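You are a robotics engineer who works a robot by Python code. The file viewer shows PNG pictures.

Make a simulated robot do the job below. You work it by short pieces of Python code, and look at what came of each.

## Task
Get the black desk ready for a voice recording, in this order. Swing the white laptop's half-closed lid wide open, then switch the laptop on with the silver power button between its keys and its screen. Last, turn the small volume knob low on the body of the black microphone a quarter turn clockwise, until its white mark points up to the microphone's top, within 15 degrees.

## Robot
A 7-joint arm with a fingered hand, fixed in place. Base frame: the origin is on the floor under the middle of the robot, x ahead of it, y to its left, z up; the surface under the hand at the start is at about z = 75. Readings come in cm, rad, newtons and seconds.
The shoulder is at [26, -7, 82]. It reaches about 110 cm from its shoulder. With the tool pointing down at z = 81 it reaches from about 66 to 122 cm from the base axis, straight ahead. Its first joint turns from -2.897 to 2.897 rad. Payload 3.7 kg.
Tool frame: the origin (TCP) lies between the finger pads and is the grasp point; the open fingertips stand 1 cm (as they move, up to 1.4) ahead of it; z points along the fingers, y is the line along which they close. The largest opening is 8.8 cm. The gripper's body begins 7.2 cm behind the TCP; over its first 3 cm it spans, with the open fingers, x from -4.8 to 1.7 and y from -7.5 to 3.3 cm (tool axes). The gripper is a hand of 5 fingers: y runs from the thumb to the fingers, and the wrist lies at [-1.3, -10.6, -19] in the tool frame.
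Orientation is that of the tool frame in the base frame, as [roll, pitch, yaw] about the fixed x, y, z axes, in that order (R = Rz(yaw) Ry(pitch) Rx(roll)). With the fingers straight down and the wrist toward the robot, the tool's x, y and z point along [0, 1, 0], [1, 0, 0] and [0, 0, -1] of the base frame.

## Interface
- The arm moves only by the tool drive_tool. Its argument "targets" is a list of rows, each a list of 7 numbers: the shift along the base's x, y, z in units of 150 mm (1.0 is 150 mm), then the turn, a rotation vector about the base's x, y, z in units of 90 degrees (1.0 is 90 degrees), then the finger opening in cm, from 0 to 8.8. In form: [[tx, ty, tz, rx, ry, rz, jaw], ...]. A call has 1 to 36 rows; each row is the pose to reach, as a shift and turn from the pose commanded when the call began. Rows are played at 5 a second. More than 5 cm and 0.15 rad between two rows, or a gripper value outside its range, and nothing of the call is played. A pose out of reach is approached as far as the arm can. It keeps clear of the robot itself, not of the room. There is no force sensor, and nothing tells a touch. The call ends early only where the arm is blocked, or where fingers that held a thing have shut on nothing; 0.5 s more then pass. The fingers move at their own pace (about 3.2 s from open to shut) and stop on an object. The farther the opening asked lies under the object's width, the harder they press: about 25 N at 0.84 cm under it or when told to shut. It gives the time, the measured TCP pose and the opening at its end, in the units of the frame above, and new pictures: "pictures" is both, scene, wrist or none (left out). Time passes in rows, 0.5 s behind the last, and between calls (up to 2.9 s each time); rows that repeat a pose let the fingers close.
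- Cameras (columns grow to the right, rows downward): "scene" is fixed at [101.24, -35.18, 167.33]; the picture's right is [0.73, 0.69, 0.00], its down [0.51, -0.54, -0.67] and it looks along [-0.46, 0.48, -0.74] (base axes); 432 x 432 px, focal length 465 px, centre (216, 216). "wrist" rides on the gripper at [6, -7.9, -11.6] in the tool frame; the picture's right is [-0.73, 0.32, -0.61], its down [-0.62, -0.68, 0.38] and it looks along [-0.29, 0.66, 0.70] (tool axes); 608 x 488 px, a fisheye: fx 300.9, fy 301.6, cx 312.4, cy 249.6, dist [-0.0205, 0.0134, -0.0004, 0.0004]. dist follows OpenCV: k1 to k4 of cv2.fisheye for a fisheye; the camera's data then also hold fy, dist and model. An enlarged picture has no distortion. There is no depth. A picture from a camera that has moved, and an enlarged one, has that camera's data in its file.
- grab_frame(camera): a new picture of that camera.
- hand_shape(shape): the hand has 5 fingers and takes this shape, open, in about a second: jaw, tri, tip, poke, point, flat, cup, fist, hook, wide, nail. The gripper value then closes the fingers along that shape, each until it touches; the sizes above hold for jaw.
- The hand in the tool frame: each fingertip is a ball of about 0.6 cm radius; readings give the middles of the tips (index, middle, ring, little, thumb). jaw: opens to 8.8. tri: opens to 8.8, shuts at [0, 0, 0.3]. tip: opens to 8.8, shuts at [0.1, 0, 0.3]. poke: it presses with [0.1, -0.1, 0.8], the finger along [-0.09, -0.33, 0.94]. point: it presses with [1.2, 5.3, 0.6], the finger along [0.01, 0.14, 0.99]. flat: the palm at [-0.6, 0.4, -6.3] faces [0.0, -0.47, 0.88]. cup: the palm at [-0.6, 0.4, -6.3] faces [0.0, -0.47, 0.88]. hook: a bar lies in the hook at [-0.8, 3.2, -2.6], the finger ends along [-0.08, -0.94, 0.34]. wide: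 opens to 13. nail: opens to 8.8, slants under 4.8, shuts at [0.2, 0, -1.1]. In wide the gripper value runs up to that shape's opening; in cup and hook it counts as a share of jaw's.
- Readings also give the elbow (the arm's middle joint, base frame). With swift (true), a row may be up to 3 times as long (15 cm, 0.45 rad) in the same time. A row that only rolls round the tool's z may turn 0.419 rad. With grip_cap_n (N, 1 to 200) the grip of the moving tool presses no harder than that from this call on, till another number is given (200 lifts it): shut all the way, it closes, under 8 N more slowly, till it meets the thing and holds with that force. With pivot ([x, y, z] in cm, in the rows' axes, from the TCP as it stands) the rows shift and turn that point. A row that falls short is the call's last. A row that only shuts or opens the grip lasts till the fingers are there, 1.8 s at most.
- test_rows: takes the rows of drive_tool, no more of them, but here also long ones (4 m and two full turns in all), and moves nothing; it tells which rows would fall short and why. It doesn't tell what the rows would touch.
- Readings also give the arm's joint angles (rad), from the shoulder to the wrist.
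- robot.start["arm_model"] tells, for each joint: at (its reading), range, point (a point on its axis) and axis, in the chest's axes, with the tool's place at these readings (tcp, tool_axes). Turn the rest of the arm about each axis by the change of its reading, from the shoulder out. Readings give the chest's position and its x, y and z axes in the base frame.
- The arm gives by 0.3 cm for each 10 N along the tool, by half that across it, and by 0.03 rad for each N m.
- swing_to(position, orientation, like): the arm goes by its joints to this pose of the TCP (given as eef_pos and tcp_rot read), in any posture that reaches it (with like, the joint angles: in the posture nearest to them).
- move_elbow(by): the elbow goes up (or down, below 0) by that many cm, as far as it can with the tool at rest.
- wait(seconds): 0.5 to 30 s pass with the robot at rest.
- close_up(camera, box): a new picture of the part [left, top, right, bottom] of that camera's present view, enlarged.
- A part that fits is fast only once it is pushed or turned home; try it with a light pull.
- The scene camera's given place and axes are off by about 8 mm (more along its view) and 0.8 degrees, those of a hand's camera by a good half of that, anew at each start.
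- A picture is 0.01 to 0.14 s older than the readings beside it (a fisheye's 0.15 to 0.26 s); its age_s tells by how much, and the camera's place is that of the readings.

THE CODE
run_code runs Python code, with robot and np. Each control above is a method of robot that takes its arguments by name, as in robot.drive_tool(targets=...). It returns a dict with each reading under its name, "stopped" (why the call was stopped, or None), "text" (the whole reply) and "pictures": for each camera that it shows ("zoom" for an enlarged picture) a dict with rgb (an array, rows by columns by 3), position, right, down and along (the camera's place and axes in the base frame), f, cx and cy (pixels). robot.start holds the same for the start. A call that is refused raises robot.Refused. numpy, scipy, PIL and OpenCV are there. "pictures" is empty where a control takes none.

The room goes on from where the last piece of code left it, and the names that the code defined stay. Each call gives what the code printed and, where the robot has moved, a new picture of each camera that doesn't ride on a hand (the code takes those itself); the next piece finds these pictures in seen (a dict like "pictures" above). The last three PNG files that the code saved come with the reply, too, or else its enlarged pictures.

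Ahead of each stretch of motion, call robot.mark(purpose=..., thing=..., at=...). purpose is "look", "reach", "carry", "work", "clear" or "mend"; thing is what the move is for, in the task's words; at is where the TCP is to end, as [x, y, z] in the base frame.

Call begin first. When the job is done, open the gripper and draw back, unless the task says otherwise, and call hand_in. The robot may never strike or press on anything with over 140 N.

Request:
begin()

```text
The code runs in /workdir/runs/start0.
t: 0.0
eef_pos: [38.09, 40.23, 125.42]
tcp_rot: [-3.14, -0.002, 1.573]
width: 8.76
shape: jaw
fingertips: [[0.49, 4.88, 0.15], [-0.89, 5.02, 0.28], [-2.33, 4.96, 0.03], [-3.6, 4.8, -1.6], [-0.03, -5.03, 0.09]]
joint angles: [-1.592, 0.075, -0.058, 1.194, -0.658, 1.787, 1.358]
elbow: [26.16, 0.54, 128.26]
chest position: [26.13, 0.08, 81.89]
chest axes: [[1.0, 0.0004, -0.0007], [-0.0004, 1.0, -0.0003], [0.0007, 0.0003, 1.0]]
at 0 s; pictures: scene
```

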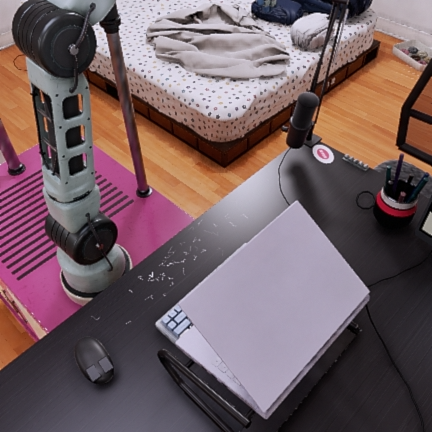

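```python
import json
print({k:v for k,v in robot.start.items() if k not in('pictures',)})
for k,v in robot.start['pictures'].items(): print(k,{a:b for a,b in v.items() if a!='rgb'})
from PIL import Image
r=robot.grab_frame(camera='wrist')
w0=r['pictures']['wrist']
print({a:b for a,b in w0.items() if a!='rgb'})
Image.fromarray(w0['rgb']).save('w0.png')
r=robot.close_up(camera='scene',box=[0,0,432,432])
z=r['pictures']['zoom'];print(z['rgb'].shape,{a:b for a,b in z.items() if a!='rgb'})
Image.fromarray(z['rgb']).save('s0.png')
```

```text
{'stopped': None, 'text': 't: 0.0\neef_pos: [38.09, 40.23, 125.42]\ntcp_rot: [-3.14, -0.002, 1.573]\nwidth: 8.76\nshape: jaw\nfingertips: [[0.49, 4.88, 0.15], [-0.89, 5.02, 0.28], [-2.33, 4.96, 0.03], [-3.6, 4.8, -1.6], [-0.03, -5.03, 0.09]]\njoint angles: [-1.592, 0.075, -0.058, 1.194, -0.658, 1.787, 1.358]\nelbow: [26.16, 0.54, 128.26]\nchest position: [26.13, 0.08, 81.89]\nchest axes: [[1.0, 0.0004, -0.0007], [-0.0004, 1.0, -0.0003], [0.0007, 0.0003, 1.0]]', 't': 0.0, 'eef_pos': [38.09, 40.23, 125.42], 'tcp_rot': [-3.14, -0.002, 1.573], 'width': 8.76, 'shape': 'jaw', 'fingertips': [[0.49, 4.88, 0.15], [-0.89, 5.02, 0.28], [-2.33, 4.96, 0.03], [-3.6, 4.8, -1.6], [-0.03, -5.03, 0.09]], 'joint angles': [-1.592, 0.075, -0.058, 1.194, -0.658, 1.787, 1.358], 'elbow': [26.16, 0.54, 128.26], 'chest position': [26.13, 0.08, 81.89], 'chest axes': [[1.0, 0.0004, -0.0007], [-0.0004, 1.0, -0.0003], [0.0007, 0.0003, 1.0]], 'arm_model': {'at': [-1.59226, 0.07453, -0.05829, 1.19433, -0.65869, 1.78774, 1.35787], 'range': [[-2.86234, 2.86234], [-1.46608, 2.05949], [-2.56563, 2.56563], [0.03491, 2.56563], [-2.86234, 2.86234], [-2.00713, 2.00713], [-3.00197, 3.00197]], 'point': [[-0.05, -7.02, -15.95], [-0.06, -7.03, 0.05], [-0.09, -5.99, 14.0], [-0.01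, 0.6, 46.25], [0.37, 11.99, 54.19], [1.31, 38.82, 62.56], [5.52, 38.84, 56.97]], 'axis': [[0.0007, 0.0003, -1.0], [-0.9998, -0.0215, -0.0007], [-0.0023, 0.0742, 0.9972], [-0.9993, 0.0367, -0.0051], [0.0335, 0.9541, 0.2977], [-0.7806, 0.211, -0.5883], [0.6023, 0.0023, -0.7983]], 'slides': [False, False, False, False, False, False, False], 'tcp': [11.91, 40.13, 43.59], 'tool_axes': [[-0.0017, 1.0, 0.0016], [1.0, 0.0017, 0.0006], [0.0006, 0.0016, -1.0]]}}
scene {'position': array([101.24, -35.18, 167.33]), 'right': array([0.7263, 0.6874, 0.    ]), 'down': array([ 0.5121, -0.5411, -0.6671]), 'along': array([-0.4586,  0.4845, -0.745 ]), 'f': 465.3, 'cx': 216.0, 'cy': 216.0, 'age_s': 0.076}
wrist {'position': array([ 30.16,  46.12, 137.14]), 'right': array([ 0.3244, -0.7266,  0.6057]), 'down': array([-0.6809, -0.6237, -0.3837]), 'along': array([ 0.6566, -0.288 , -0.6971]), 'f': 300.9, 'cx': 312.4, 'cy': 249.6, 'fy': 301.6, 'dist': array([-0.0205,  0.0134, -0.0004,  0.0004]), 'model': 'fisheye', 'age_s': 0.222}
{'position': array([ 30.16,  46.12, 137.14]), 'right': array([ 0.3244, -0.7266,  0.6057]), 'down': array([-0.6809, -0.6237, -0.3837]), 'along': array([ 0.6566, -0.288 , -0.6971]), 'f': 300.9, 'cx': 312.4, 'cy': 249.6, 'fy': 301.6, 'dist': array([-0.0205,  0.0134, -0.0004,  0.0004]), 'model': 'fisheye', 'age_s': 0.222}
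(432, 432, 3) {'position': array([101.24, -35.18, 167.33]), 'right': array([0.7263, 0.6874, 0.    ]), 'down': array([ 0.5121, -0.5411, -0.6671]), 'along': array([-0.4586,  0.4845, -0.745 ]), 'f': 465.3, 'cx': 216.0, 'cy': 216.0, 'age_s': 0.076}
at 0 s; pictures: w0.png, s0.png
```

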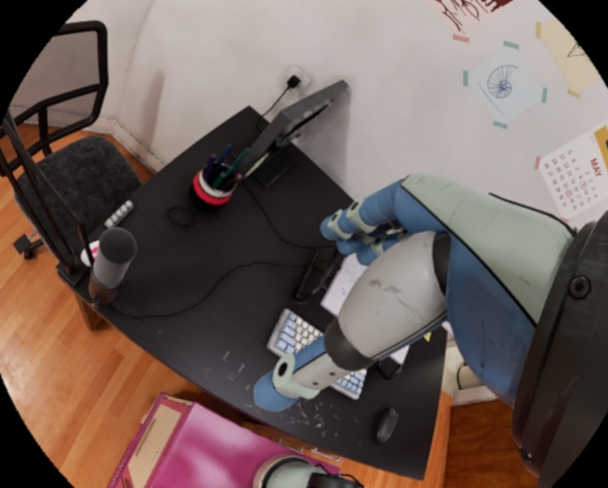

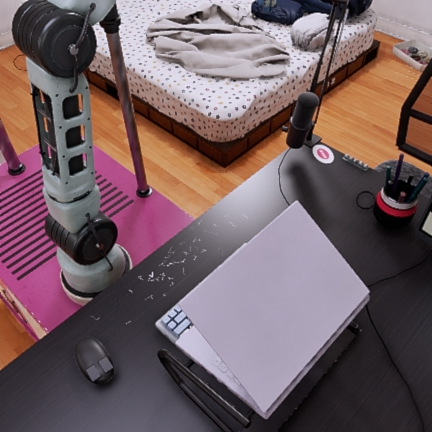

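```python
import cv2
def zoom(cam,box,name,up=2):
    r=robot.close_up(camera=cam,box=box)
    z=r['pictures']['zoom']
    im=Image.fromarray(z['rgb'])
    im=im.resize((im.width*up,im.height*up),Image.LANCZOS); im.save(name)
    z['up']=up
    print(name,z['rgb'].shape,{a:b for a,b in z.items() if a!='rgb'})
    return z
sz1=zoom('scene',[140,190,380,430],'a.png')
sz2=zoom('scene',[260,80,340,160],'b.png')
wz1=zoom('wrist',[60,210,170,320],'c.png')
```

```text
a.png (432, 432, 3) {'position': array([101.24, -35.18, 167.33]), 'right': array([0.7263, 0.6874, 0.    ]), 'down': array([ 0.5121, -0.5411, -0.6671]), 'along': array([-0.4586,  0.4845, -0.745 ]), 'f': 837.6, 'cx': 136.8, 'cy': 46.8, 'age_s': 0.076, 'up': 2}
b.png (432, 432, 3) {'position': array([101.24, -35.18, 167.33]), 'right': array([0.7263, 0.6874, 0.    ]), 'down': array([ 0.5121, -0.5411, -0.6671]), 'along': array([-0.4586,  0.4845, -0.745 ]), 'f': 2512.8, 'cx': -237.6, 'cy': 734.4, 'age_s': 0.076, 'up': 2}
c.png (608, 608, 3) {'position': array([ 30.16,  46.12, 137.14]), 'right': array([ 0.3244, -0.7266,  0.6057]), 'down': array([-0.6809, -0.6237, -0.3837]), 'along': array([ 0.6566, -0.288 , -0.6971]), 'f': 943.1, 'cx': 1093.2, 'cy': 235.8, 'age_s': 0.222, 'up': 2}
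at 0 s; pictures: a.png, b.png, c.png
```

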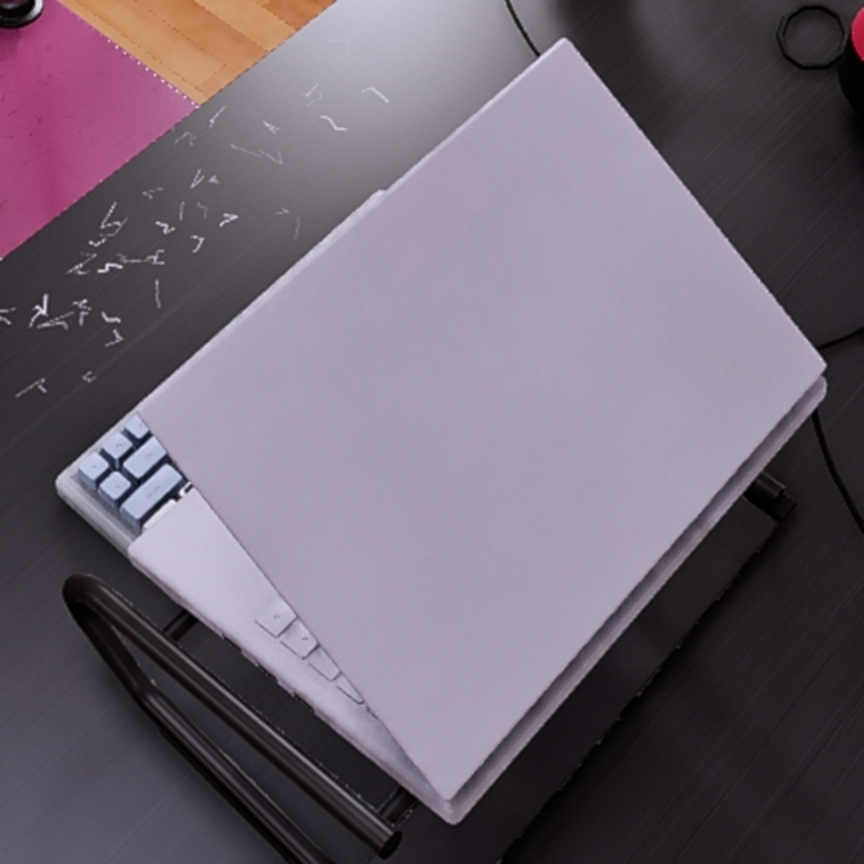

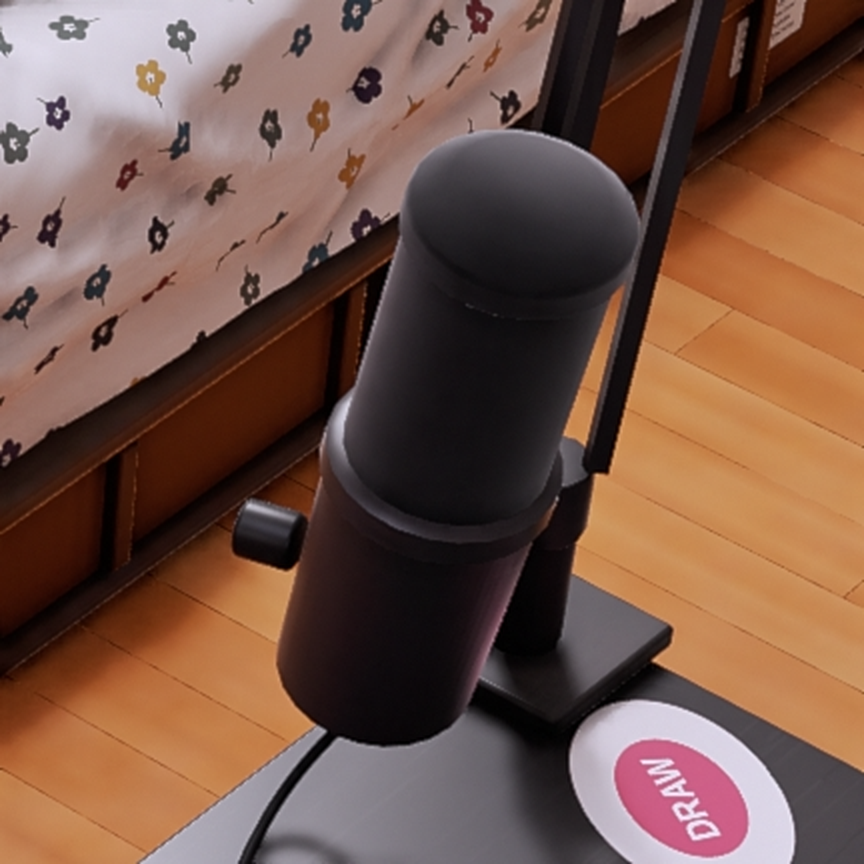

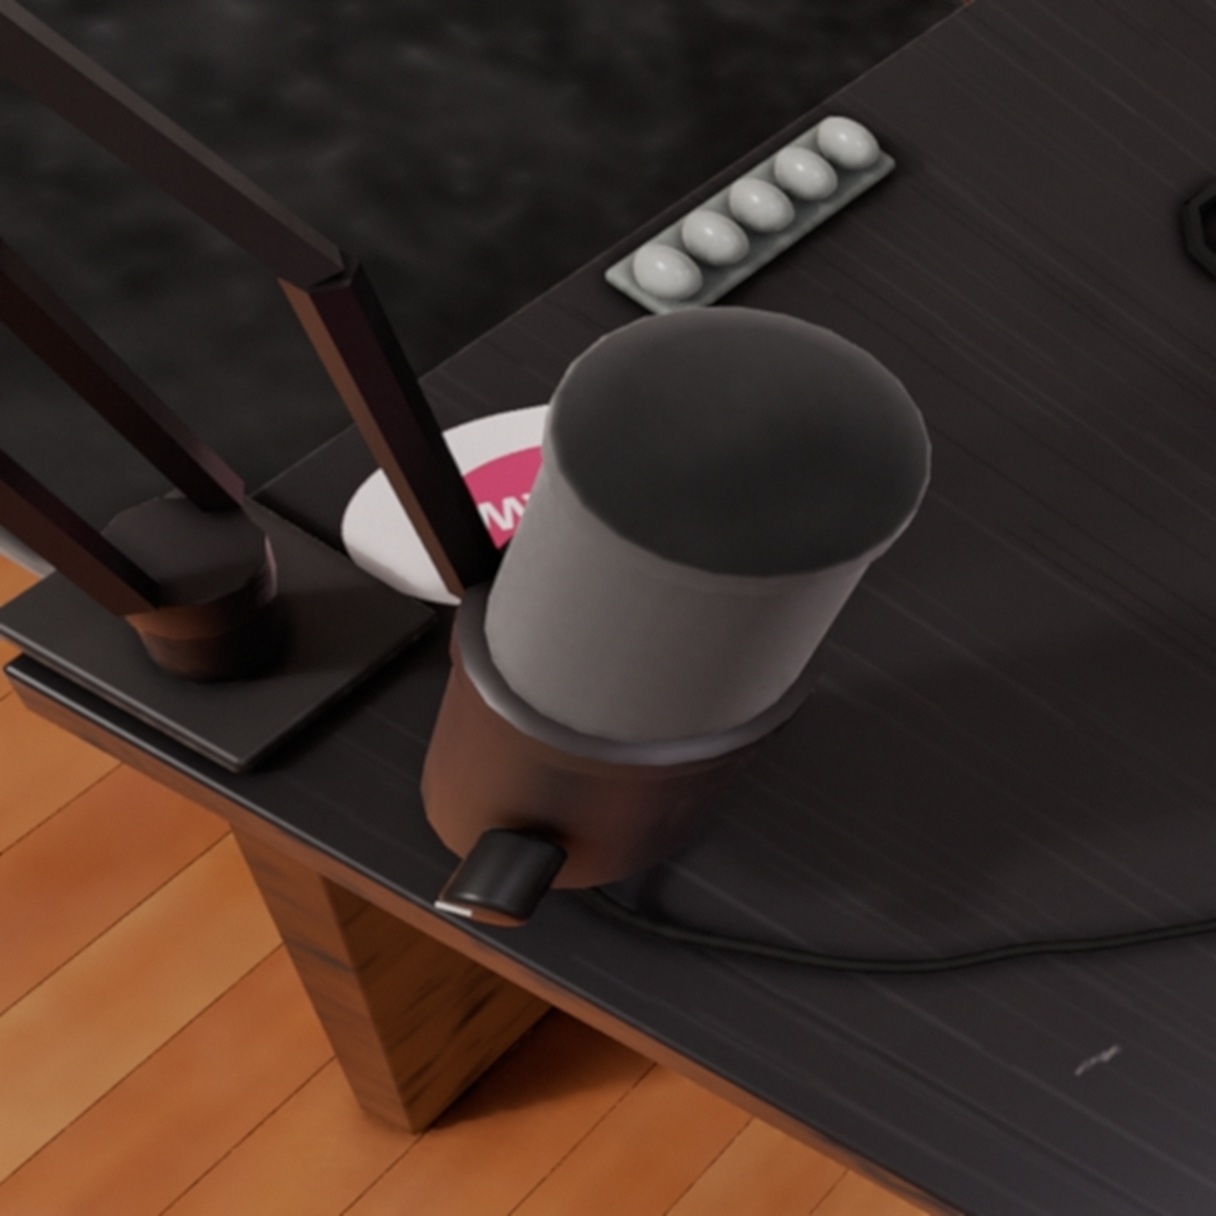

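```python
def ray(c,u,v):
    up=c.get('up',1)
    u=(u+0.5)/up-0.5 if up!=1 else u; v=(v+0.5)/up-0.5 if up!=1 else v
    if c.get('model')=='fisheye':
        K=np.array([[c['f'],0,c['cx']],[0,c['fy'],c['cy']],[0,0,1.]])
        p=cv2.fisheye.undistortPoints(np.array([[[u,v]]],float),K,np.array(c['dist'],float))[0,0]
        x,y=p
    else:
        x=(u-c['cx'])/c['f'];y=(v-c['cy'])/c['f']
    d=np.array(c['along'])+x*np.array(c['right'])+y*np.array(c['down'])
    return np.array(c['position'],float),d/np.linalg.norm(d)
def tri(*obs):
    A=np.zeros((3,3));b=np.zeros(3);R=[ray(*o) for o in obs]
    for p,d in R:
        M=np.eye(3)-np.outer(d,d);A+=M;b+=M@p
    X=np.linalg.solve(A,b)
    return X.round(2),[round(float(np.linalg.norm(np.cross(X-p,d))),2) for p,d in R]
def onz(c,u,v,z):
    p,d=ray(c,u,v);return (p+d*(z-p[2])/d[2]).round(2)
def proj(c,X):
    X=np.atleast_2d(np.array(X,float))-c['position']
    x=X@c['right'];y=X@c['down'];z=X@c['along']
    if c.get('model')=='fisheye':
        r=np.hypot(x,y);th=np.arctan2(r,z);k=c['dist']
        td=th*(1+k[0]*th**2+k[1]*th**4+k[2]*th**6+k[3]*th**8)
        uv=np.c_[c['cx']+c['f']*td*x/r,c['cy']+c['fy']*td*y/r]
    else: uv=np.c_[c['cx']+c['f']*x/z,c['cy']+c['f']*y/z]
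    up=c.get('up',1)
    return (uv+0.5)*up-0.5
print('mic top',tri((sz2,520,205),(wz1,738,432)))
print('knob end',tri((sz2,240,527),(wz1,483,912)))
print('base corner',tri((sz2,672,627),(wz1,247,497)),tri((sz2,558,725),(wz1,437,612)))
wz2=zoom('wrist',[250,230,450,430],'a.png')
wz3=zoom('wrist',[160,60,380,280],'b.png')
sz3=zoom('scene',[252,0,432,180],'c.png')
```

```text
mic top (array([46.04, 57.06, 95.99]), [1.09, 1.09])
knob end (array([39.42, 56.06, 83.46]), [1.38, 1.38])
base corner (array([45.94, 68.31, 76.12]), [1.79, 1.79]) (array([45.86, 63.5 , 75.59]), [1.49, 1.49])
a.png (608, 608, 3) {'position': array([ 30.16,  46.12, 137.14]), 'right': array([ 0.3244, -0.7266,  0.6057]), 'down': array([-0.6809, -0.6237, -0.3837]), 'along': array([ 0.6566, -0.288 , -0.6971]), 'f': 738.8, 'cx': 180.7, 'cy': 51.6, 'age_s': 0.222, 'up': 2}
b.png (608, 608, 3) {'position': array([ 30.16,  46.12, 137.14]), 'right': array([ 0.3244, -0.7266,  0.6057]), 'down': array([-0.6809, -0.6237, -0.3837]), 'along': array([ 0.6566, -0.288 , -0.6971]), 'f': 650.2, 'cx': 432.6, 'cy': 535.5, 'age_s': 0.222, 'up': 2}
c.png (432, 432, 3) {'position': array([101.24, -35.18, 167.33]), 'right': array([0.7263, 0.6874, 0.    ]), 'down': array([ 0.5121, -0.5411, -0.6671]), 'along': array([-0.4586,  0.4845, -0.745 ]), 'f': 1116.8, 'cx': -86.4, 'cy': 518.4, 'age_s': 0.076, 'up': 2}
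at 0 s; pictures: a.png, b.png, c.png
```

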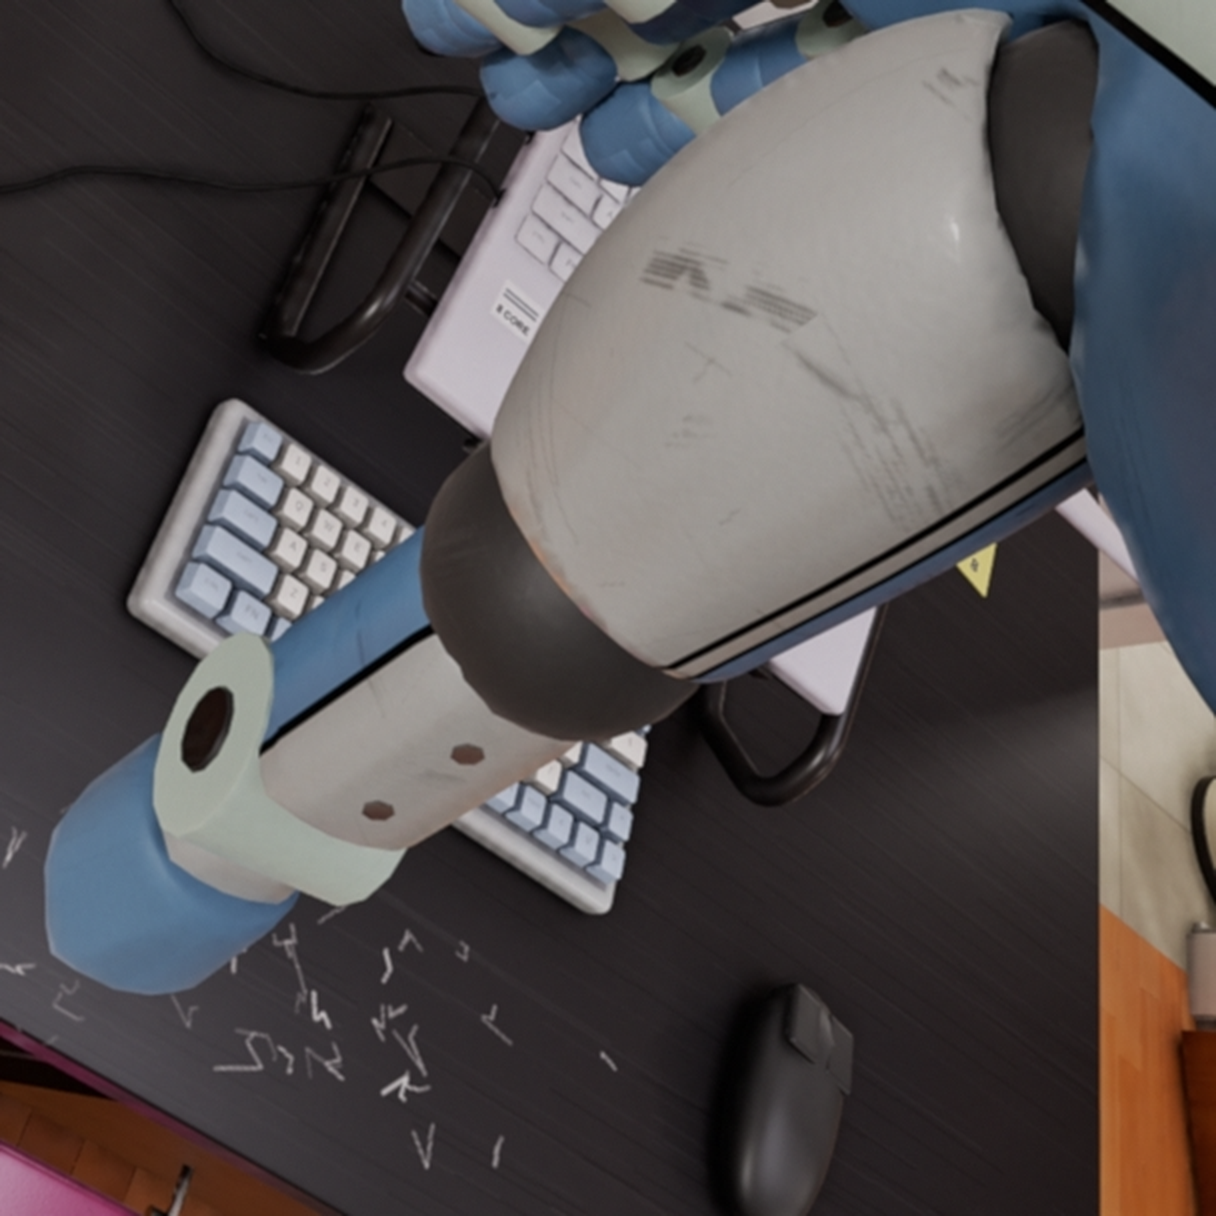

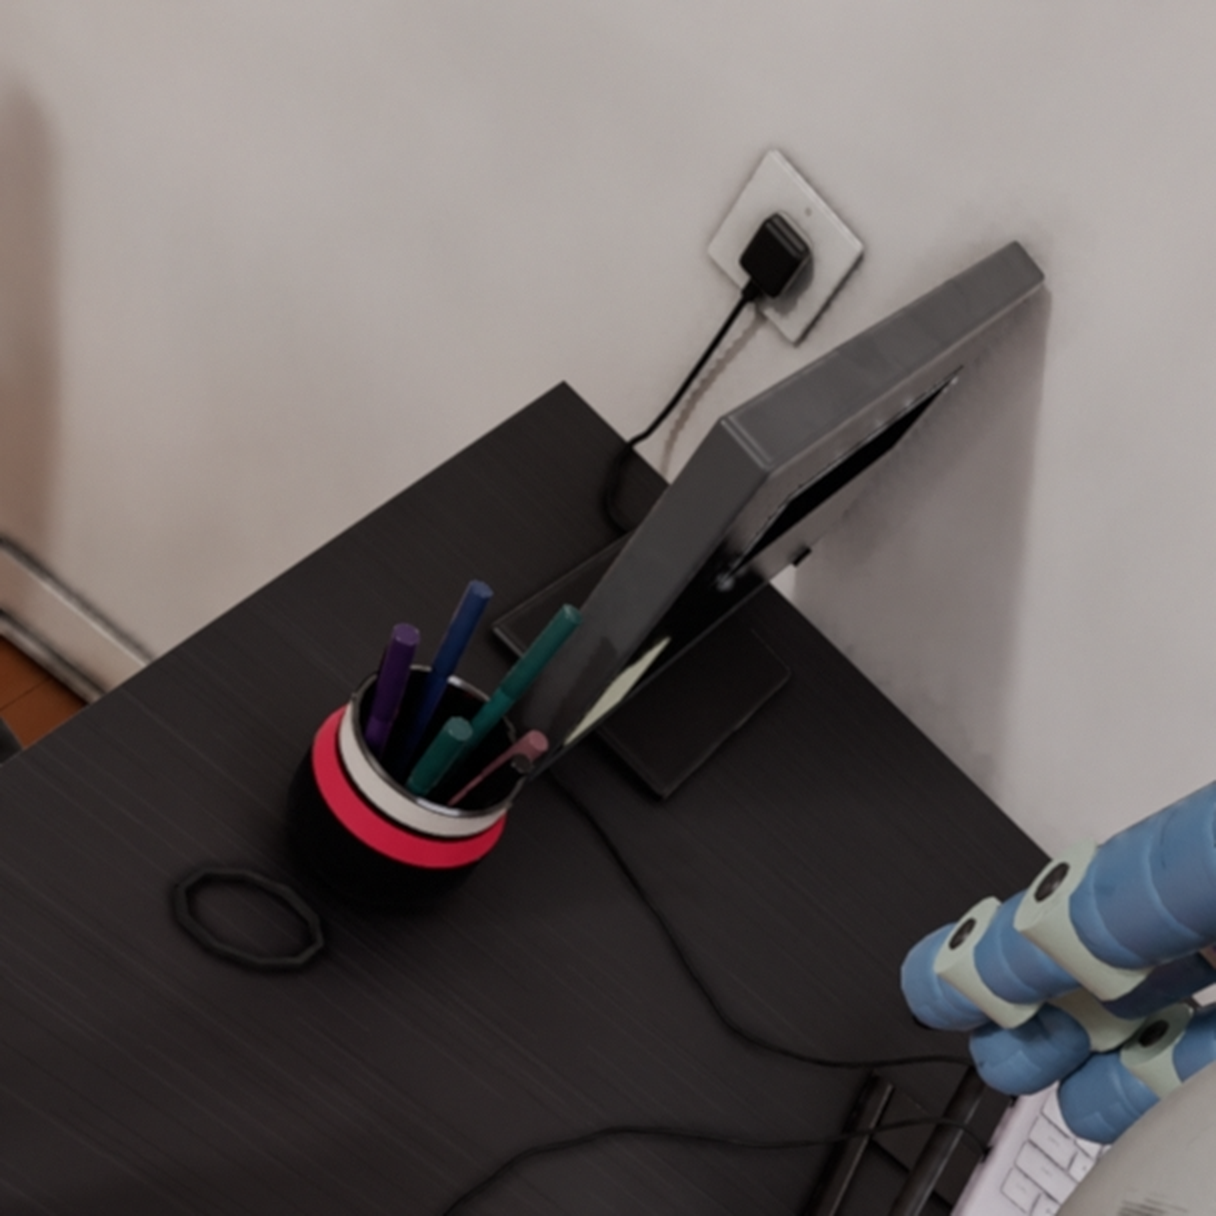

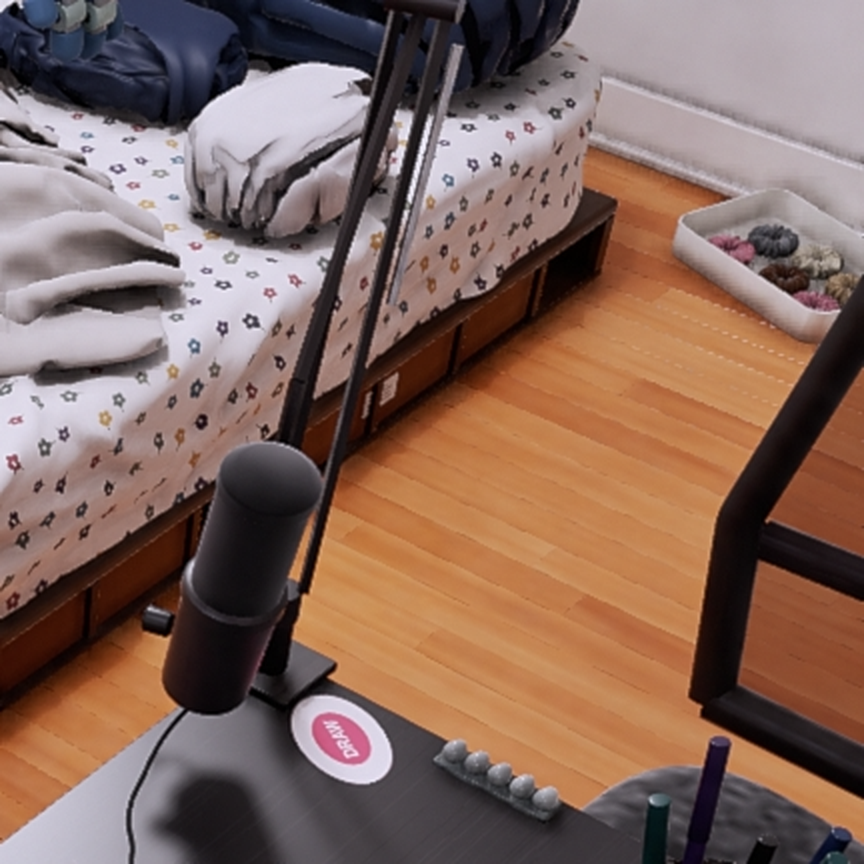

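```python
C={'mictop':[(sz2,520,205),(wz1,738,432)],
'knob':[(sz2,240,527),(wz1,483,912)],
'bc1':[(sz2,672,627),(wz1,247,497)],
'bc2':[(sz2,558,725),(wz1,437,612)],
'pill1':[(sz3,455,750),(wz1,667,270)],
'pill5':[(sz3,546,798),(wz1,848,142)],
'tie':[(sz1,812,37),(wz3,248,918)],
'K':[(sz1,42,313),(wz2,403,1088)],
'kbc':[(sz1,58,485),(wz2,605,908)],
'lapFR':[(sz1,130,549),(wz2,840,712)],
'purple':[(sz3,719,741),(wz3,405,634)],
}
for k,v in C.items(): print(k,tri(*v))
for n,(u,v) in dict(K=(403,1088),a=(608,1060),b=(495,1025),c=(425,1150),d=(497,1150)).items():
    X=onz(wz2,u,v,75);print(n,X,proj(sz1,X).round())
print(onz(wz3,565,381,75),onz(wz3,1050,858,75),onz(wz2,1100,900,75),onz(wz2,0,1020,75),onz(wz1,10,665,75),onz(wz1,960,1210,75))
sz4=zoom('scene',[240,0,312,72],'a.png')
wz4=zoom('wrist',[380,290,480,390],'b.png')
sz5=zoom('scene',[80,230,200,350],'c.png')
```

```text
mictop (array([46.04, 57.06, 95.99]), [1.09, 1.09])
knob (array([39.42, 56.06, 83.46]), [1.38, 1.38])
bc1 (array([45.94, 68.31, 76.12]), [1.79, 1.79])
bc2 (array([45.86, 63.5 , 75.59]), [1.49, 1.49])
pill1 (array([56.29, 66.73, 75.97]), [1.4, 1.4])
pill5 (array([62.78, 66.68, 75.99]), [1.38, 1.38])
tie (array([69.71, 55.67, 75.22]), [1.29, 1.29])
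K (array([45.31, -0.62, 75.21]), [1.52, 1.52])
kbc (array([56.52, -8.78, 76.76]), [1.35, 1.35])
lapFR (array([ 67.28, -11.82,  87.41]), [1.18, 1.18])
purple (array([74.33, 56.91, 93.41]), [1.01, 1.01])
K [44.24 -1.93 75.  ] [[ -6. 312.]]
a [ 50.02 -13.67  75.  ] [[-92. 481.]]
b [48.57 -6.19 75.  ] [[-13. 391.]]
c [42.57 -4.01 75.  ] [[-46. 316.]]
d [44.05 -8.04 75.  ] [[-80. 367.]]
[122.68  66.84  75.  ] [122.46  13.41  75.  ] [ 76.84 -55.88  75.  ] [39.04 17.62 75.  ] [39.36 67.19 75.  ] [39.13 43.15 75.  ]
a.png (432, 432, 3) {'position': array([101.24, -35.18, 167.33]), 'right': array([0.7263, 0.6874, 0.    ]), 'down': array([ 0.5121, -0.5411, -0.6671]), 'along': array([-0.4586,  0.4845, -0.745 ]), 'f': 2792.0, 'cx': -144.0, 'cy': 1296.0, 'age_s': 0.076, 'up': 2}
b.png (608, 608, 3) {'position': array([ 30.16,  46.12, 137.14]), 'right': array([ 0.3244, -0.7266,  0.6057]), 'down': array([-0.6809, -0.6237, -0.3837]), 'along': array([ 0.6566, -0.288 , -0.6971]), 'f': 1327.7, 'cx': -305.6, 'cy': -169.0, 'age_s': 0.222, 'up': 2}
c.png (432, 432, 3) {'position': array([101.24, -35.18, 167.33]), 'right': array([0.7263, 0.6874, 0.    ]), 'down': array([ 0.5121, -0.5411, -0.6671]), 'along': array([-0.4586,  0.4845, -0.745 ]), 'f': 1675.2, 'cx': 489.6, 'cy': -50.4, 'age_s': 0.076, 'up': 2}
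at 0 s; pictures: a.png, b.png, c.png
```

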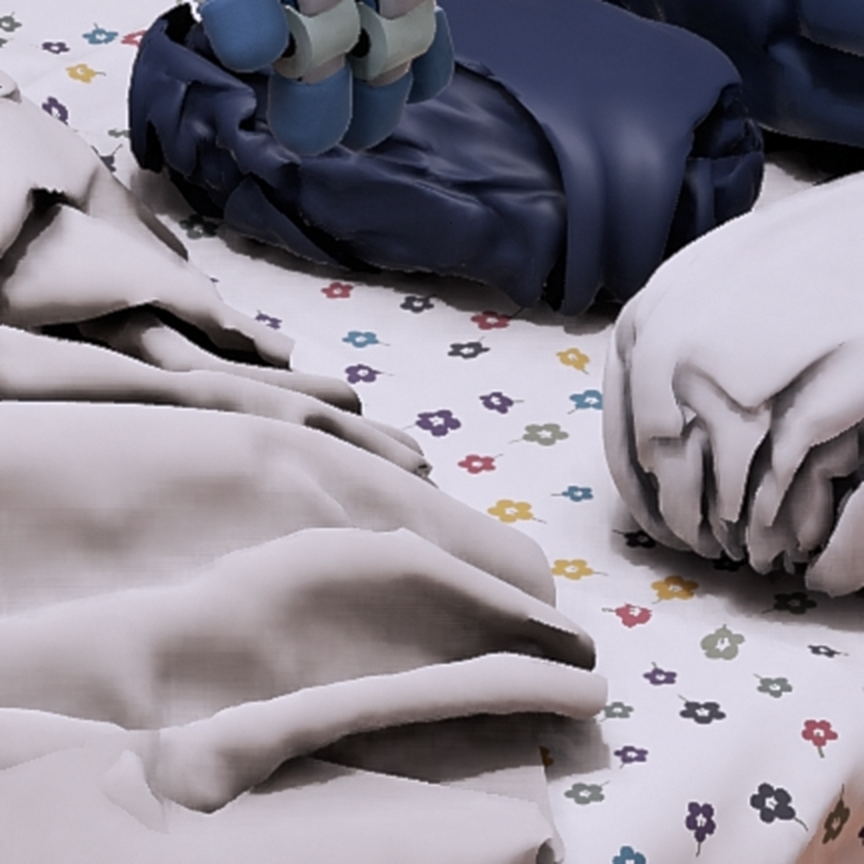

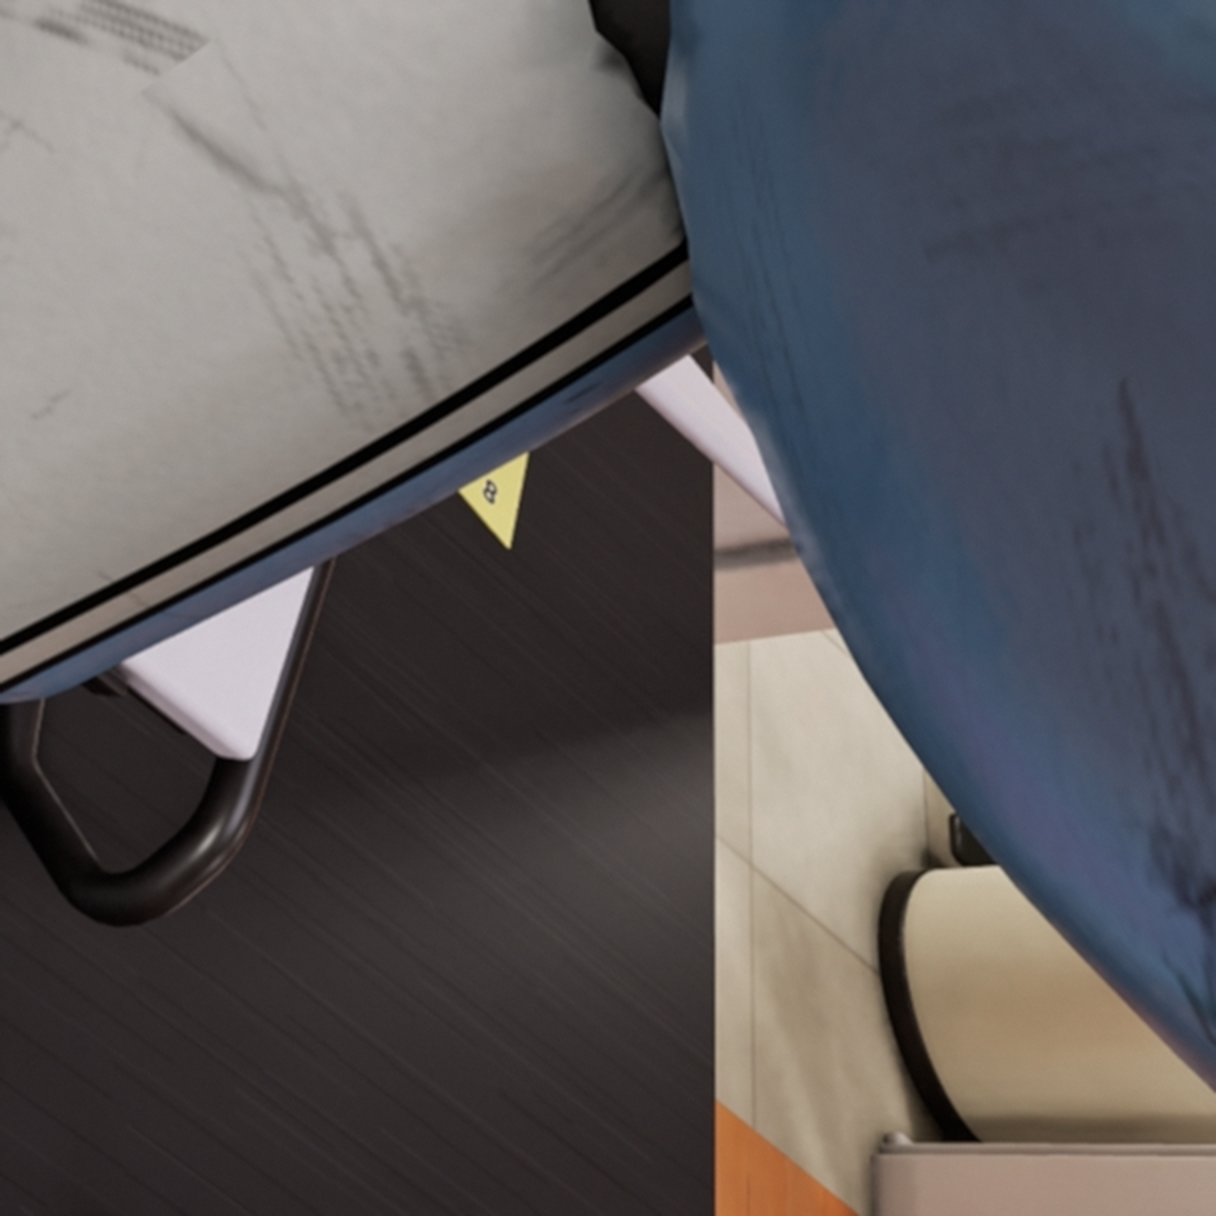

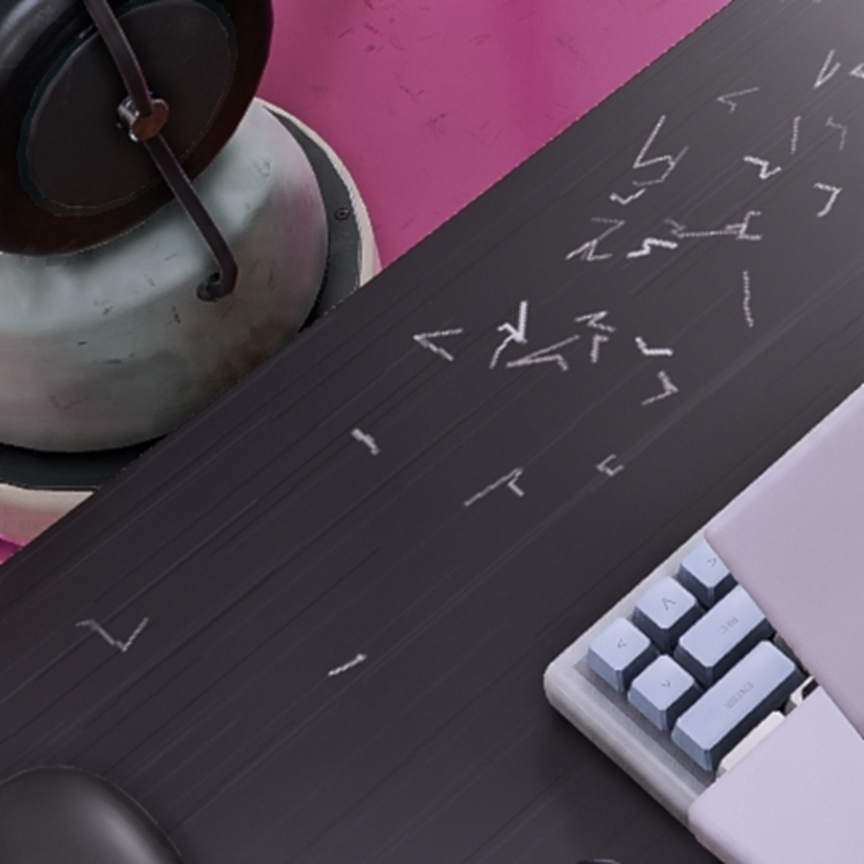

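```python
from scipy.spatial.transform import Rotation as Rot
from scipy.optimize import least_squares
def Rof(rpy): return Rot.from_euler('xyz',rpy).as_matrix()
S=robot.start
P0=np.array(S['eef_pos']);R0=Rof(S['tcp_rot'])
tips0=P0+np.array(S['fingertips'])@R0.T
print(proj(sz4,tips0).round(),proj(wz3,tips0).round(),proj(wz2,tips0).round())
def isscene(c): return abs(c['position'][2]-167.33)<0.01 and abs(c['position'][0]-101.24)<0.01
def corr(c,x=None):
    if x is None: x=CAL
    e=x[0:6] if isscene(c) else x[6:12]
    Rc=np.c_[c['right'],c['down'],c['along']]
    U,_,Vt=np.linalg.svd(Rc);Rc=U@Vt
    d={k:v for k,v in c.items() if k!='rgb'}
    d['position']=np.array(c['position'])+Rc@e[:3]
    Rn=Rc@Rot.from_rotvec(np.radians(e[3:])).as_matrix()
    d['right'],d['down'],d['along']=Rn.T
    return d
C.update({'V':[(sz5,416,338),(wz2,427,1167)],'dash':[(sz5,347,665),(wz2,608,1060)],'dash2':[(sz5,365,441),(wz2,497,1151)],'tick':[(sz5,467,504),(wz2,511,1043)],'L':[(sz5,662,118),(wz2,216,1069)]})
C['K']=[(sz5,520,337),(wz2,403,1088)]
C.pop('K');C.pop('knob')
ondesk=['V','dash','dash2','tick','L']
known=[(sz4,(418,65),tips0[0],0.25),(sz4,(372,112),tips0[1],0.2),(sz4,(310,115),tips0[2],0.2),(sz4,(245,35),tips0[3],0.2),
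 (wz3,(950,975),tips0[0],0.25),(wz2,(525,85),tips0[1],0.25),(wz2,(628,138),tips0[2],0.25),(wz2,(150,885),tips0[4],0.25)]
def bundle(C,known,verbose=True):
    names=list(C)
    X0=np.array([tri(*C[n])[0] for n in names])
    def res(v):
        x=v[:12];X=v[13:].reshape(-1,3);zd=v[12]
        r=list(x/np.array([.5,.5,.9,.5,.5,.5,.3,.3,.4,.3,.3,.3]))+[(zd-75)/0.4]
        cache={}
        def cc(c):
            if id(c) not in cache: cache[id(c)]=corr(c,x)
            return cache[id(c)]
        for n,Xi in zip(names,X):
            for c,u,vv in C[n]:
                p,d=ray(cc(c),u,vv);D=np.linalg.norm(Xi-p)
                r+=list(np.cross(Xi-p,d)/(0.03+0.0012*D))
            if n in ondesk: r.append((Xi[2]-zd)/0.05)
        for c,(u,vv),Xi,s in known:
            p,d=ray(cc(c),u,vv);r+=list(np.cross(Xi-p,d)/s)
        return np.array(r)
    s=least_squares(res,np.r_[np.zeros(12),75,X0.ravel()],loss='soft_l1')
    if verbose:
        print(s.x[:13].round(2),s.cost)
        for n in names: print(n,tri(*[(corr(c,s.x[:12]),u,v) for c,u,v in C[n]]))
    return s.x[:12]
CAL=bundle(C,known)
```

```text
[[ 293.   69.]
 [ 247.  106.]
 [ 190.  118.]
 [ 139.   42.]
 [-158.  -95.]] [[ 928. 1014.]
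 [ 993. 1072.]
 [1072. 1130.]
 [1215. 1152.]
 [ 657. 1758.]] [[433.  39.]
 [507. 105.]
 [597. 170.]
 [759. 195.]
 [125. 884.]]
[-9.000e-02 -1.100e-01 -2.000e-02  1.000e-02 -1.320e+00  3.500e-01
 -2.000e-01  3.100e-01  4.600e-01  5.000e-02 -8.000e-02  9.000e-02
  7.494e+01] 8.129722970493988
mictop (array([44.82, 55.84, 96.36]), [0.1, 0.1])
bc1 (array([44.61, 66.73, 76.67]), [0.3, 0.3])
bc2 (array([44.54, 62.06, 76.06]), [0.0, 0.0])
pill1 (array([54.8 , 65.23, 76.47]), [0.01, 0.01])
pill5 (array([61.18, 65.23, 76.43]), [0.01, 0.01])
tie (array([68.1 , 54.56, 75.42]), [0.06, 0.06])
kbc (array([55.5 , -9.64, 76.31]), [0.0, 0.0])
lapFR (array([ 66.34, -12.5 ,  86.95]), [0.02, 0.02])
purple (array([72.67, 55.91, 93.45]), [0.02, 0.02])
V (array([41.96, -3.9 , 74.93]), [0.02, 0.02])
dash (array([ 49.85, -13.14,  74.91]), [0.0, 0.0])
dash2 (array([43.89, -7.6 , 74.9 ]), [0.02, 0.02])
tick (array([48.13, -6.88, 74.95]), [0.02, 0.02])
L (array([41.14,  7.99, 74.99]), [0.02, 0.02])
at 0 s; pictures: none, as the robot has not moved
```

```python
s1=corr(sz1);w2=corr(wz2);w4=corr(wz4)
print('FL',onz(w2,405,373,86.95))
def ony(c,u,v,y):
    p,d=ray(c,u,v);return (p+d*(y-p[1])/d[1]).round(2)
def onx(c,u,v,x):
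    p,d=ray(c,u,v);return (p+d*(x-p[0])/d[0]).round(2)
def model(v):
    x,y,z,yaw,W,L,tilt,hx,hz,LL,ang=v
    Rz=Rot.from_euler('z',yaw,degrees=True).as_matrix()
    O=np.array([x,y,z]);ex=Rz@[np.cos(np.radians(tilt)),0,np.sin(np.radians(tilt))];ey=Rz@[0,1,0];ez=np.cross(ex,ey)
    el=Rz@[-np.cos(np.radians(ang)),0,np.sin(np.radians(ang))]
    H=O+ex*(L+hx)+ez*hz
    return dict(FR=O,FL=O+W*ey,BR=O+L*ex,BL=O+L*ex+W*ey,HR=H,HL=H+W*ey,TR=H+LL*el,TL=H+LL*el+W*ey)
ob=[('FR',s1,128,549),('FR',w2,840,714),('FL',w2,403,373),('BR',s1,455,826),('BL',s1,829,383),('HR',s1,447,803),('HL',s1,828,365),('TR',s1,134,410),('TL',s1,565,36)]
def res(v):
    m=model(v);r=[]
    for n,c,u,vv in ob: r+=list((proj(c,m[n])[0]-[u,vv])/2)
    r+=[(v[7]+0.5)/1,(v[8]-1)/1]
    return r
s=least_squares(res,[66,-12,87,0,35,24,10,0,1,24,30]);print(s.x.round(2),s.cost)
M=model(s.x)
for k in M: print(k,M[k].round(2),proj(w4,M[k]).round(),proj(corr(w0),M[k]).round())
print('knob',tri((corr(sz2),240,527),(corr(wz1),483,912)))
```

```text
FL [66.04 18.08 86.95]
[ 66.23 -12.64  86.87   0.25  30.81  22.2    9.97  -0.28   1.5   21.96
  31.98] 2.895155975756279
FR [ 66.23 -12.64  86.87] [[248. 761.]] [[402. 364.]]
FL [66.1  18.16 86.87] [[-537.  143.]] [[321. 304.]]
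BR [ 88.09 -12.55  90.72] [[419. 111.]] [[422. 298.]]
BL [87.96 18.26 90.72] [[-229. -489.]] [[355. 233.]]
HR [ 87.56 -12.55  92.14] [[457. 113.]] [[426. 298.]]
HL [87.43 18.26 92.14] [[-199. -498.]] [[359. 232.]]
TR [ 68.94 -12.63 103.77] [[832. 590.]] [[457. 343.]]
TL [ 68.8   18.18 103.77] [[  -0. -166.]] [[380. 269.]]
knob (array([38.25, 54.85, 83.77]), [0.06, 0.06])
at 0 s; pictures: none, as the robot has not moved
```

```python
from scipy.spatial.transform import Slerp
from scipy.interpolate import CubicSpline
AM=S['arm_model'];CH=np.array(S['chest position'])
def fk(q,full=False):
    T=np.eye(4);pts=[]
    for i in range(7):
        a=np.array(AM['axis'][i]);a/=np.linalg.norm(a);p=np.array(AM['point'][i])
        pts.append(T[:3,:3]@p+T[:3,3]+CH)
        Ri=Rot.from_rotvec(a*(q[i]-AM['at'][i])).as_matrix()
        Ti=np.eye(4);Ti[:3,:3]=Ri;Ti[:3,3]=p-Ri@p
        T=T@Ti
    P=T[:3,:3]@AM['tcp']+T[:3,3]+CH;R=T[:3,:3]@np.array(AM['tool_axes']).T
    return (P,R,np.array(pts)) if full else (P,R)
LIM=np.array(AM['range'])
def ik(P,R,q0,w=0.3):
    def res(q):
        p,r=fk(q);return np.r_[p-P,30*Rot.from_matrix(r@R.T).as_rotvec(),w*(q-q0)]
    s=least_squares(res,np.clip(q0,LIM[:,0]+1e-3,LIM[:,1]-1e-3),bounds=(LIM[:,0],LIM[:,1]));return s.x,np.linalg.norm(s.fun[:6])
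RD=np.array([[0,1,0],[1,0,0],[0,0,-1.]]).T
def Rpitch(deg): # fingers point deg below the horizontal, ahead
    return Rot.from_euler('y',deg-90,degrees=True).as_matrix()@RD
CMD=dict(P=P0.copy(),R=R0.copy(),w=8.8)
def torows(poses):
    return [[*((p-CMD['P'])/15),*(Rot.from_matrix(R@CMD['R'].T).as_rotvec()/(np.pi/2)),float(w)] for p,R,w in poses]
LOG=[]
def play(poses,pictures='none',**kw):
    global last
    rows=[[float(a) for a in r] for r in torows(poses)]
    r=robot.drive_tool(targets=rows,pictures=pictures,**kw)
    CMD.update(P=np.array(poses[-1][0]),R=np.array(poses[-1][1]),w=poses[-1][2])
    last=r;LOG.append(r)
    print(r['text']);print('stopped',r['stopped'],'err',(np.array(r['eef_pos'])-CMD['P']).round(2),np.degrees(Rot.from_matrix(Rof(r['tcp_rot'])@CMD['R'].T).as_rotvec()).round(2))
    return r
def path(way,step=3.5,rstep=0.11,ease=True):
    way=[(CMD['P'],CMD['R'],CMD['w'])]+list(way)
    Ps=np.array([w[0] for w in way],float);Rs=Rot.from_matrix([w[1] for w in way]);ws=[w[2] for w in way]
    d=[max(np.linalg.norm(Ps[i+1]-Ps[i])/step,(Rs[i+1]*Rs[i].inv()).magnitude()/rstep,1e-3) for i in range(len(way)-1)]
    t=np.r_[0,np.cumsum(d)]
    from scipy.interpolate import PchipInterpolator
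    sp=PchipInterpolator(t,Ps);sl=Slerp(t,Rs)
    n=int(np.ceil(t[-1]))+(2 if ease and t[-1]>2.5 else 0)
    v=np.ones(n)
    if ease and n>4: v[[0,-1]]=0.35;v[[1,-2]]=0.7
    tt=np.minimum(np.cumsum(v)/v.sum()*t[-1],t[-1])
    return [(sp(a),sl(a).as_matrix(),float(np.interp(a,t,ws))) for a in tt]
def test(poses):
    print(robot.test_rows(targets=[[float(a) for a in r] for r in torows(poses)])['text'])
HG=np.array([87.4,2.8,91.8])
def lidpose(a,r,off,pitch,w):
    e=np.array([-np.cos(np.radians(a)),0,np.sin(np.radians(a))]);n=np.array([np.sin(np.radians(a)),0,np.cos(np.radians(a))])
    return (HG+r*e+off*n,Rpitch(pitch),w)
pre=lidpose(32,28.5,0,46,3.6)
seq=[pre]+[lidpose(a,20.8,1.0,46+(a-32)*0.68,3.0) for a in range(32,130,12)]
q=np.array(S['joint angles'])
for p,R,w in path([pre])[::3]+seq:
    q,e=ik(p,R,q);print(p.round(1),q.round(2),round(e,2),fk(q,True)[2][3].round())
test(seq)
sc=corr(S['pictures']['scene'])
for z in (50,55,60): print(onz(sc,143,191,z),onz(sc,15,169,z),onz(sc,95,278,z))
```

```text
[ 38.7  39.3 125. ] [-1.59  0.05 -0.06  1.25 -0.67  1.76  1.36] 0.0 [ 26.  -1. 128.]
[ 43.5  32.1 121.4] [-1.56 -0.14 -0.08  1.58 -0.82  1.6   1.41] 0.0 [ 26.  -9. 129.]
[ 48.9  24.2 117.5] [-1.52 -0.32 -0.12  1.88 -1.    1.44  1.47] 0.0 [ 26. -18. 127.]
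[ 54.2  16.2 113.5] [-1.47 -0.49 -0.18  2.15 -1.23  1.29  1.55] 0.0 [ 25. -25. 125.]
[ 59.6   8.2 109.6] [-1.41 -0.63 -0.32  2.37 -1.54  1.16  1.66] 0.0 [ 23. -31. 122.]
[ 63.2   2.8 106.9] [-1.39 -0.72 -0.47  2.49 -1.83  1.09  1.77] 0.0 [ 23. -35. 120.]
[ 63.2   2.8 106.9] [-1.39 -0.72 -0.47  2.49 -1.83  1.09  1.77] 0.0 [ 23. -35. 120.]
[ 70.3   2.8 103.7] [-1.49 -0.61 -0.75  2.46 -2.06  1.    1.93] 0.0 [ 27. -31. 122.]
[ 73.1   2.8 107. ] [-1.53 -0.6  -0.78  2.28 -1.79  0.91  1.64] 0.0 [ 28. -31. 122.]
[ 76.6   2.8 109.6] [-1.65 -0.57 -0.89  2.09 -1.54  0.91  1.37] 0.0 [ 31. -30. 123.]
[ 80.5   2.8 111.5] [-1.84 -0.57 -1.06  1.88 -1.34  0.99  1.13] 0.0 [ 36. -29. 122.]
[ 84.8   2.8 112.5] [-2.07 -0.6  -1.24  1.67 -1.22  1.12  0.95] 0.0 [ 42. -27. 121.]
[ 89.1   2.8 112.6] [-2.3  -0.66 -1.39  1.45 -1.17  1.28  0.82] 0.0 [ 48. -25. 119.]
[ 93.4   2.8 111.7] [-2.51 -0.74 -1.51  1.21 -1.15  1.44  0.7 ] 0.0 [ 54. -22. 117.]
[ 97.4   2.8 110.1] [-2.7  -0.83 -1.61  0.95 -1.16  1.6   0.58] 0.0 [ 59. -18. 113.]
[101.    2.8 107.6] [-2.86 -0.95 -1.58  0.7  -1.28  1.77  0.47] 0.72 [ 64. -13. 109.]
every row is in reach
fingertips at the last pose, as now bent (base frame): [[105.4, 3.2, 105.7], [105.5, 1.8, 105.6], [105.6, 0.4, 105.9], [106.0, -0.9, 107.4], [96.2, 2.7, 109.4]]
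[-1.28 29.53 50.  ] [-45.97   4.08  50.  ] [16.82 -4.67 50.  ]
[ 3.08 26.78 55.  ] [-39.71   2.41  55.  ] [20.41 -5.97 55.  ]
[ 7.44 24.02 60.  ] [-33.45   0.74  60.  ] [24.   -7.27 60.  ]
at 0 s; pictures: scene
```

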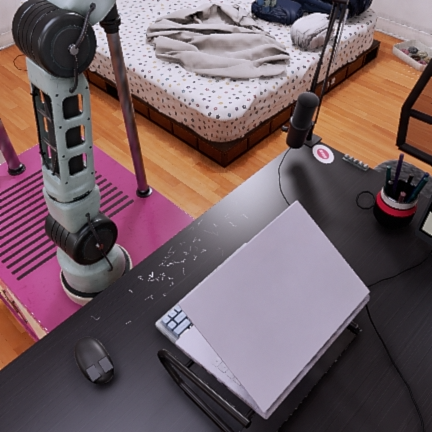

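```python
sz6=zoom('scene',[0,0,220,220],'a.png')
wz5=zoom('wrist',[100,340,248,488],'b.png',1)
wz6=zoom('wrist',[0,100,200,300],'c.png',1)
print(onz(sc,143,191,62),ony(sc,108,20,23))
```

```text
a.png (432, 432, 3) {'position': array([101.24, -35.18, 167.33]), 'right': array([0.7263, 0.6874, 0.    ]), 'down': array([ 0.5121, -0.5411, -0.6671]), 'along': array([-0.4586,  0.4845, -0.745 ]), 'f': 913.7, 'cx': 424.1, 'cy': 424.1, 'age_s': 0.076, 'up': 2}
b.png (608, 608, 3) {'position': array([ 30.16,  46.12, 137.14]), 'right': array([ 0.3244, -0.7266,  0.6057]), 'down': array([-0.6809, -0.6237, -0.3837]), 'along': array([ 0.6566, -0.288 , -0.6971]), 'f': 587.6, 'cx': 724.0, 'cy': -185.2, 'age_s': 0.222, 'up': 1}
c.png (608, 608, 3) {'position': array([ 30.16,  46.12, 137.14]), 'right': array([ 0.3244, -0.7266,  0.6057]), 'down': array([-0.6809, -0.6237, -0.3837]), 'along': array([ 0.6566, -0.288 , -0.6971]), 'f': 250.5, 'cx': 537.1, 'cy': 537.1, 'age_s': 0.222, 'up': 1}
[ 9.19 22.92 62.  ] [  8.38  23.   117.71]
at 0 s; pictures: a.png, b.png, c.png
```

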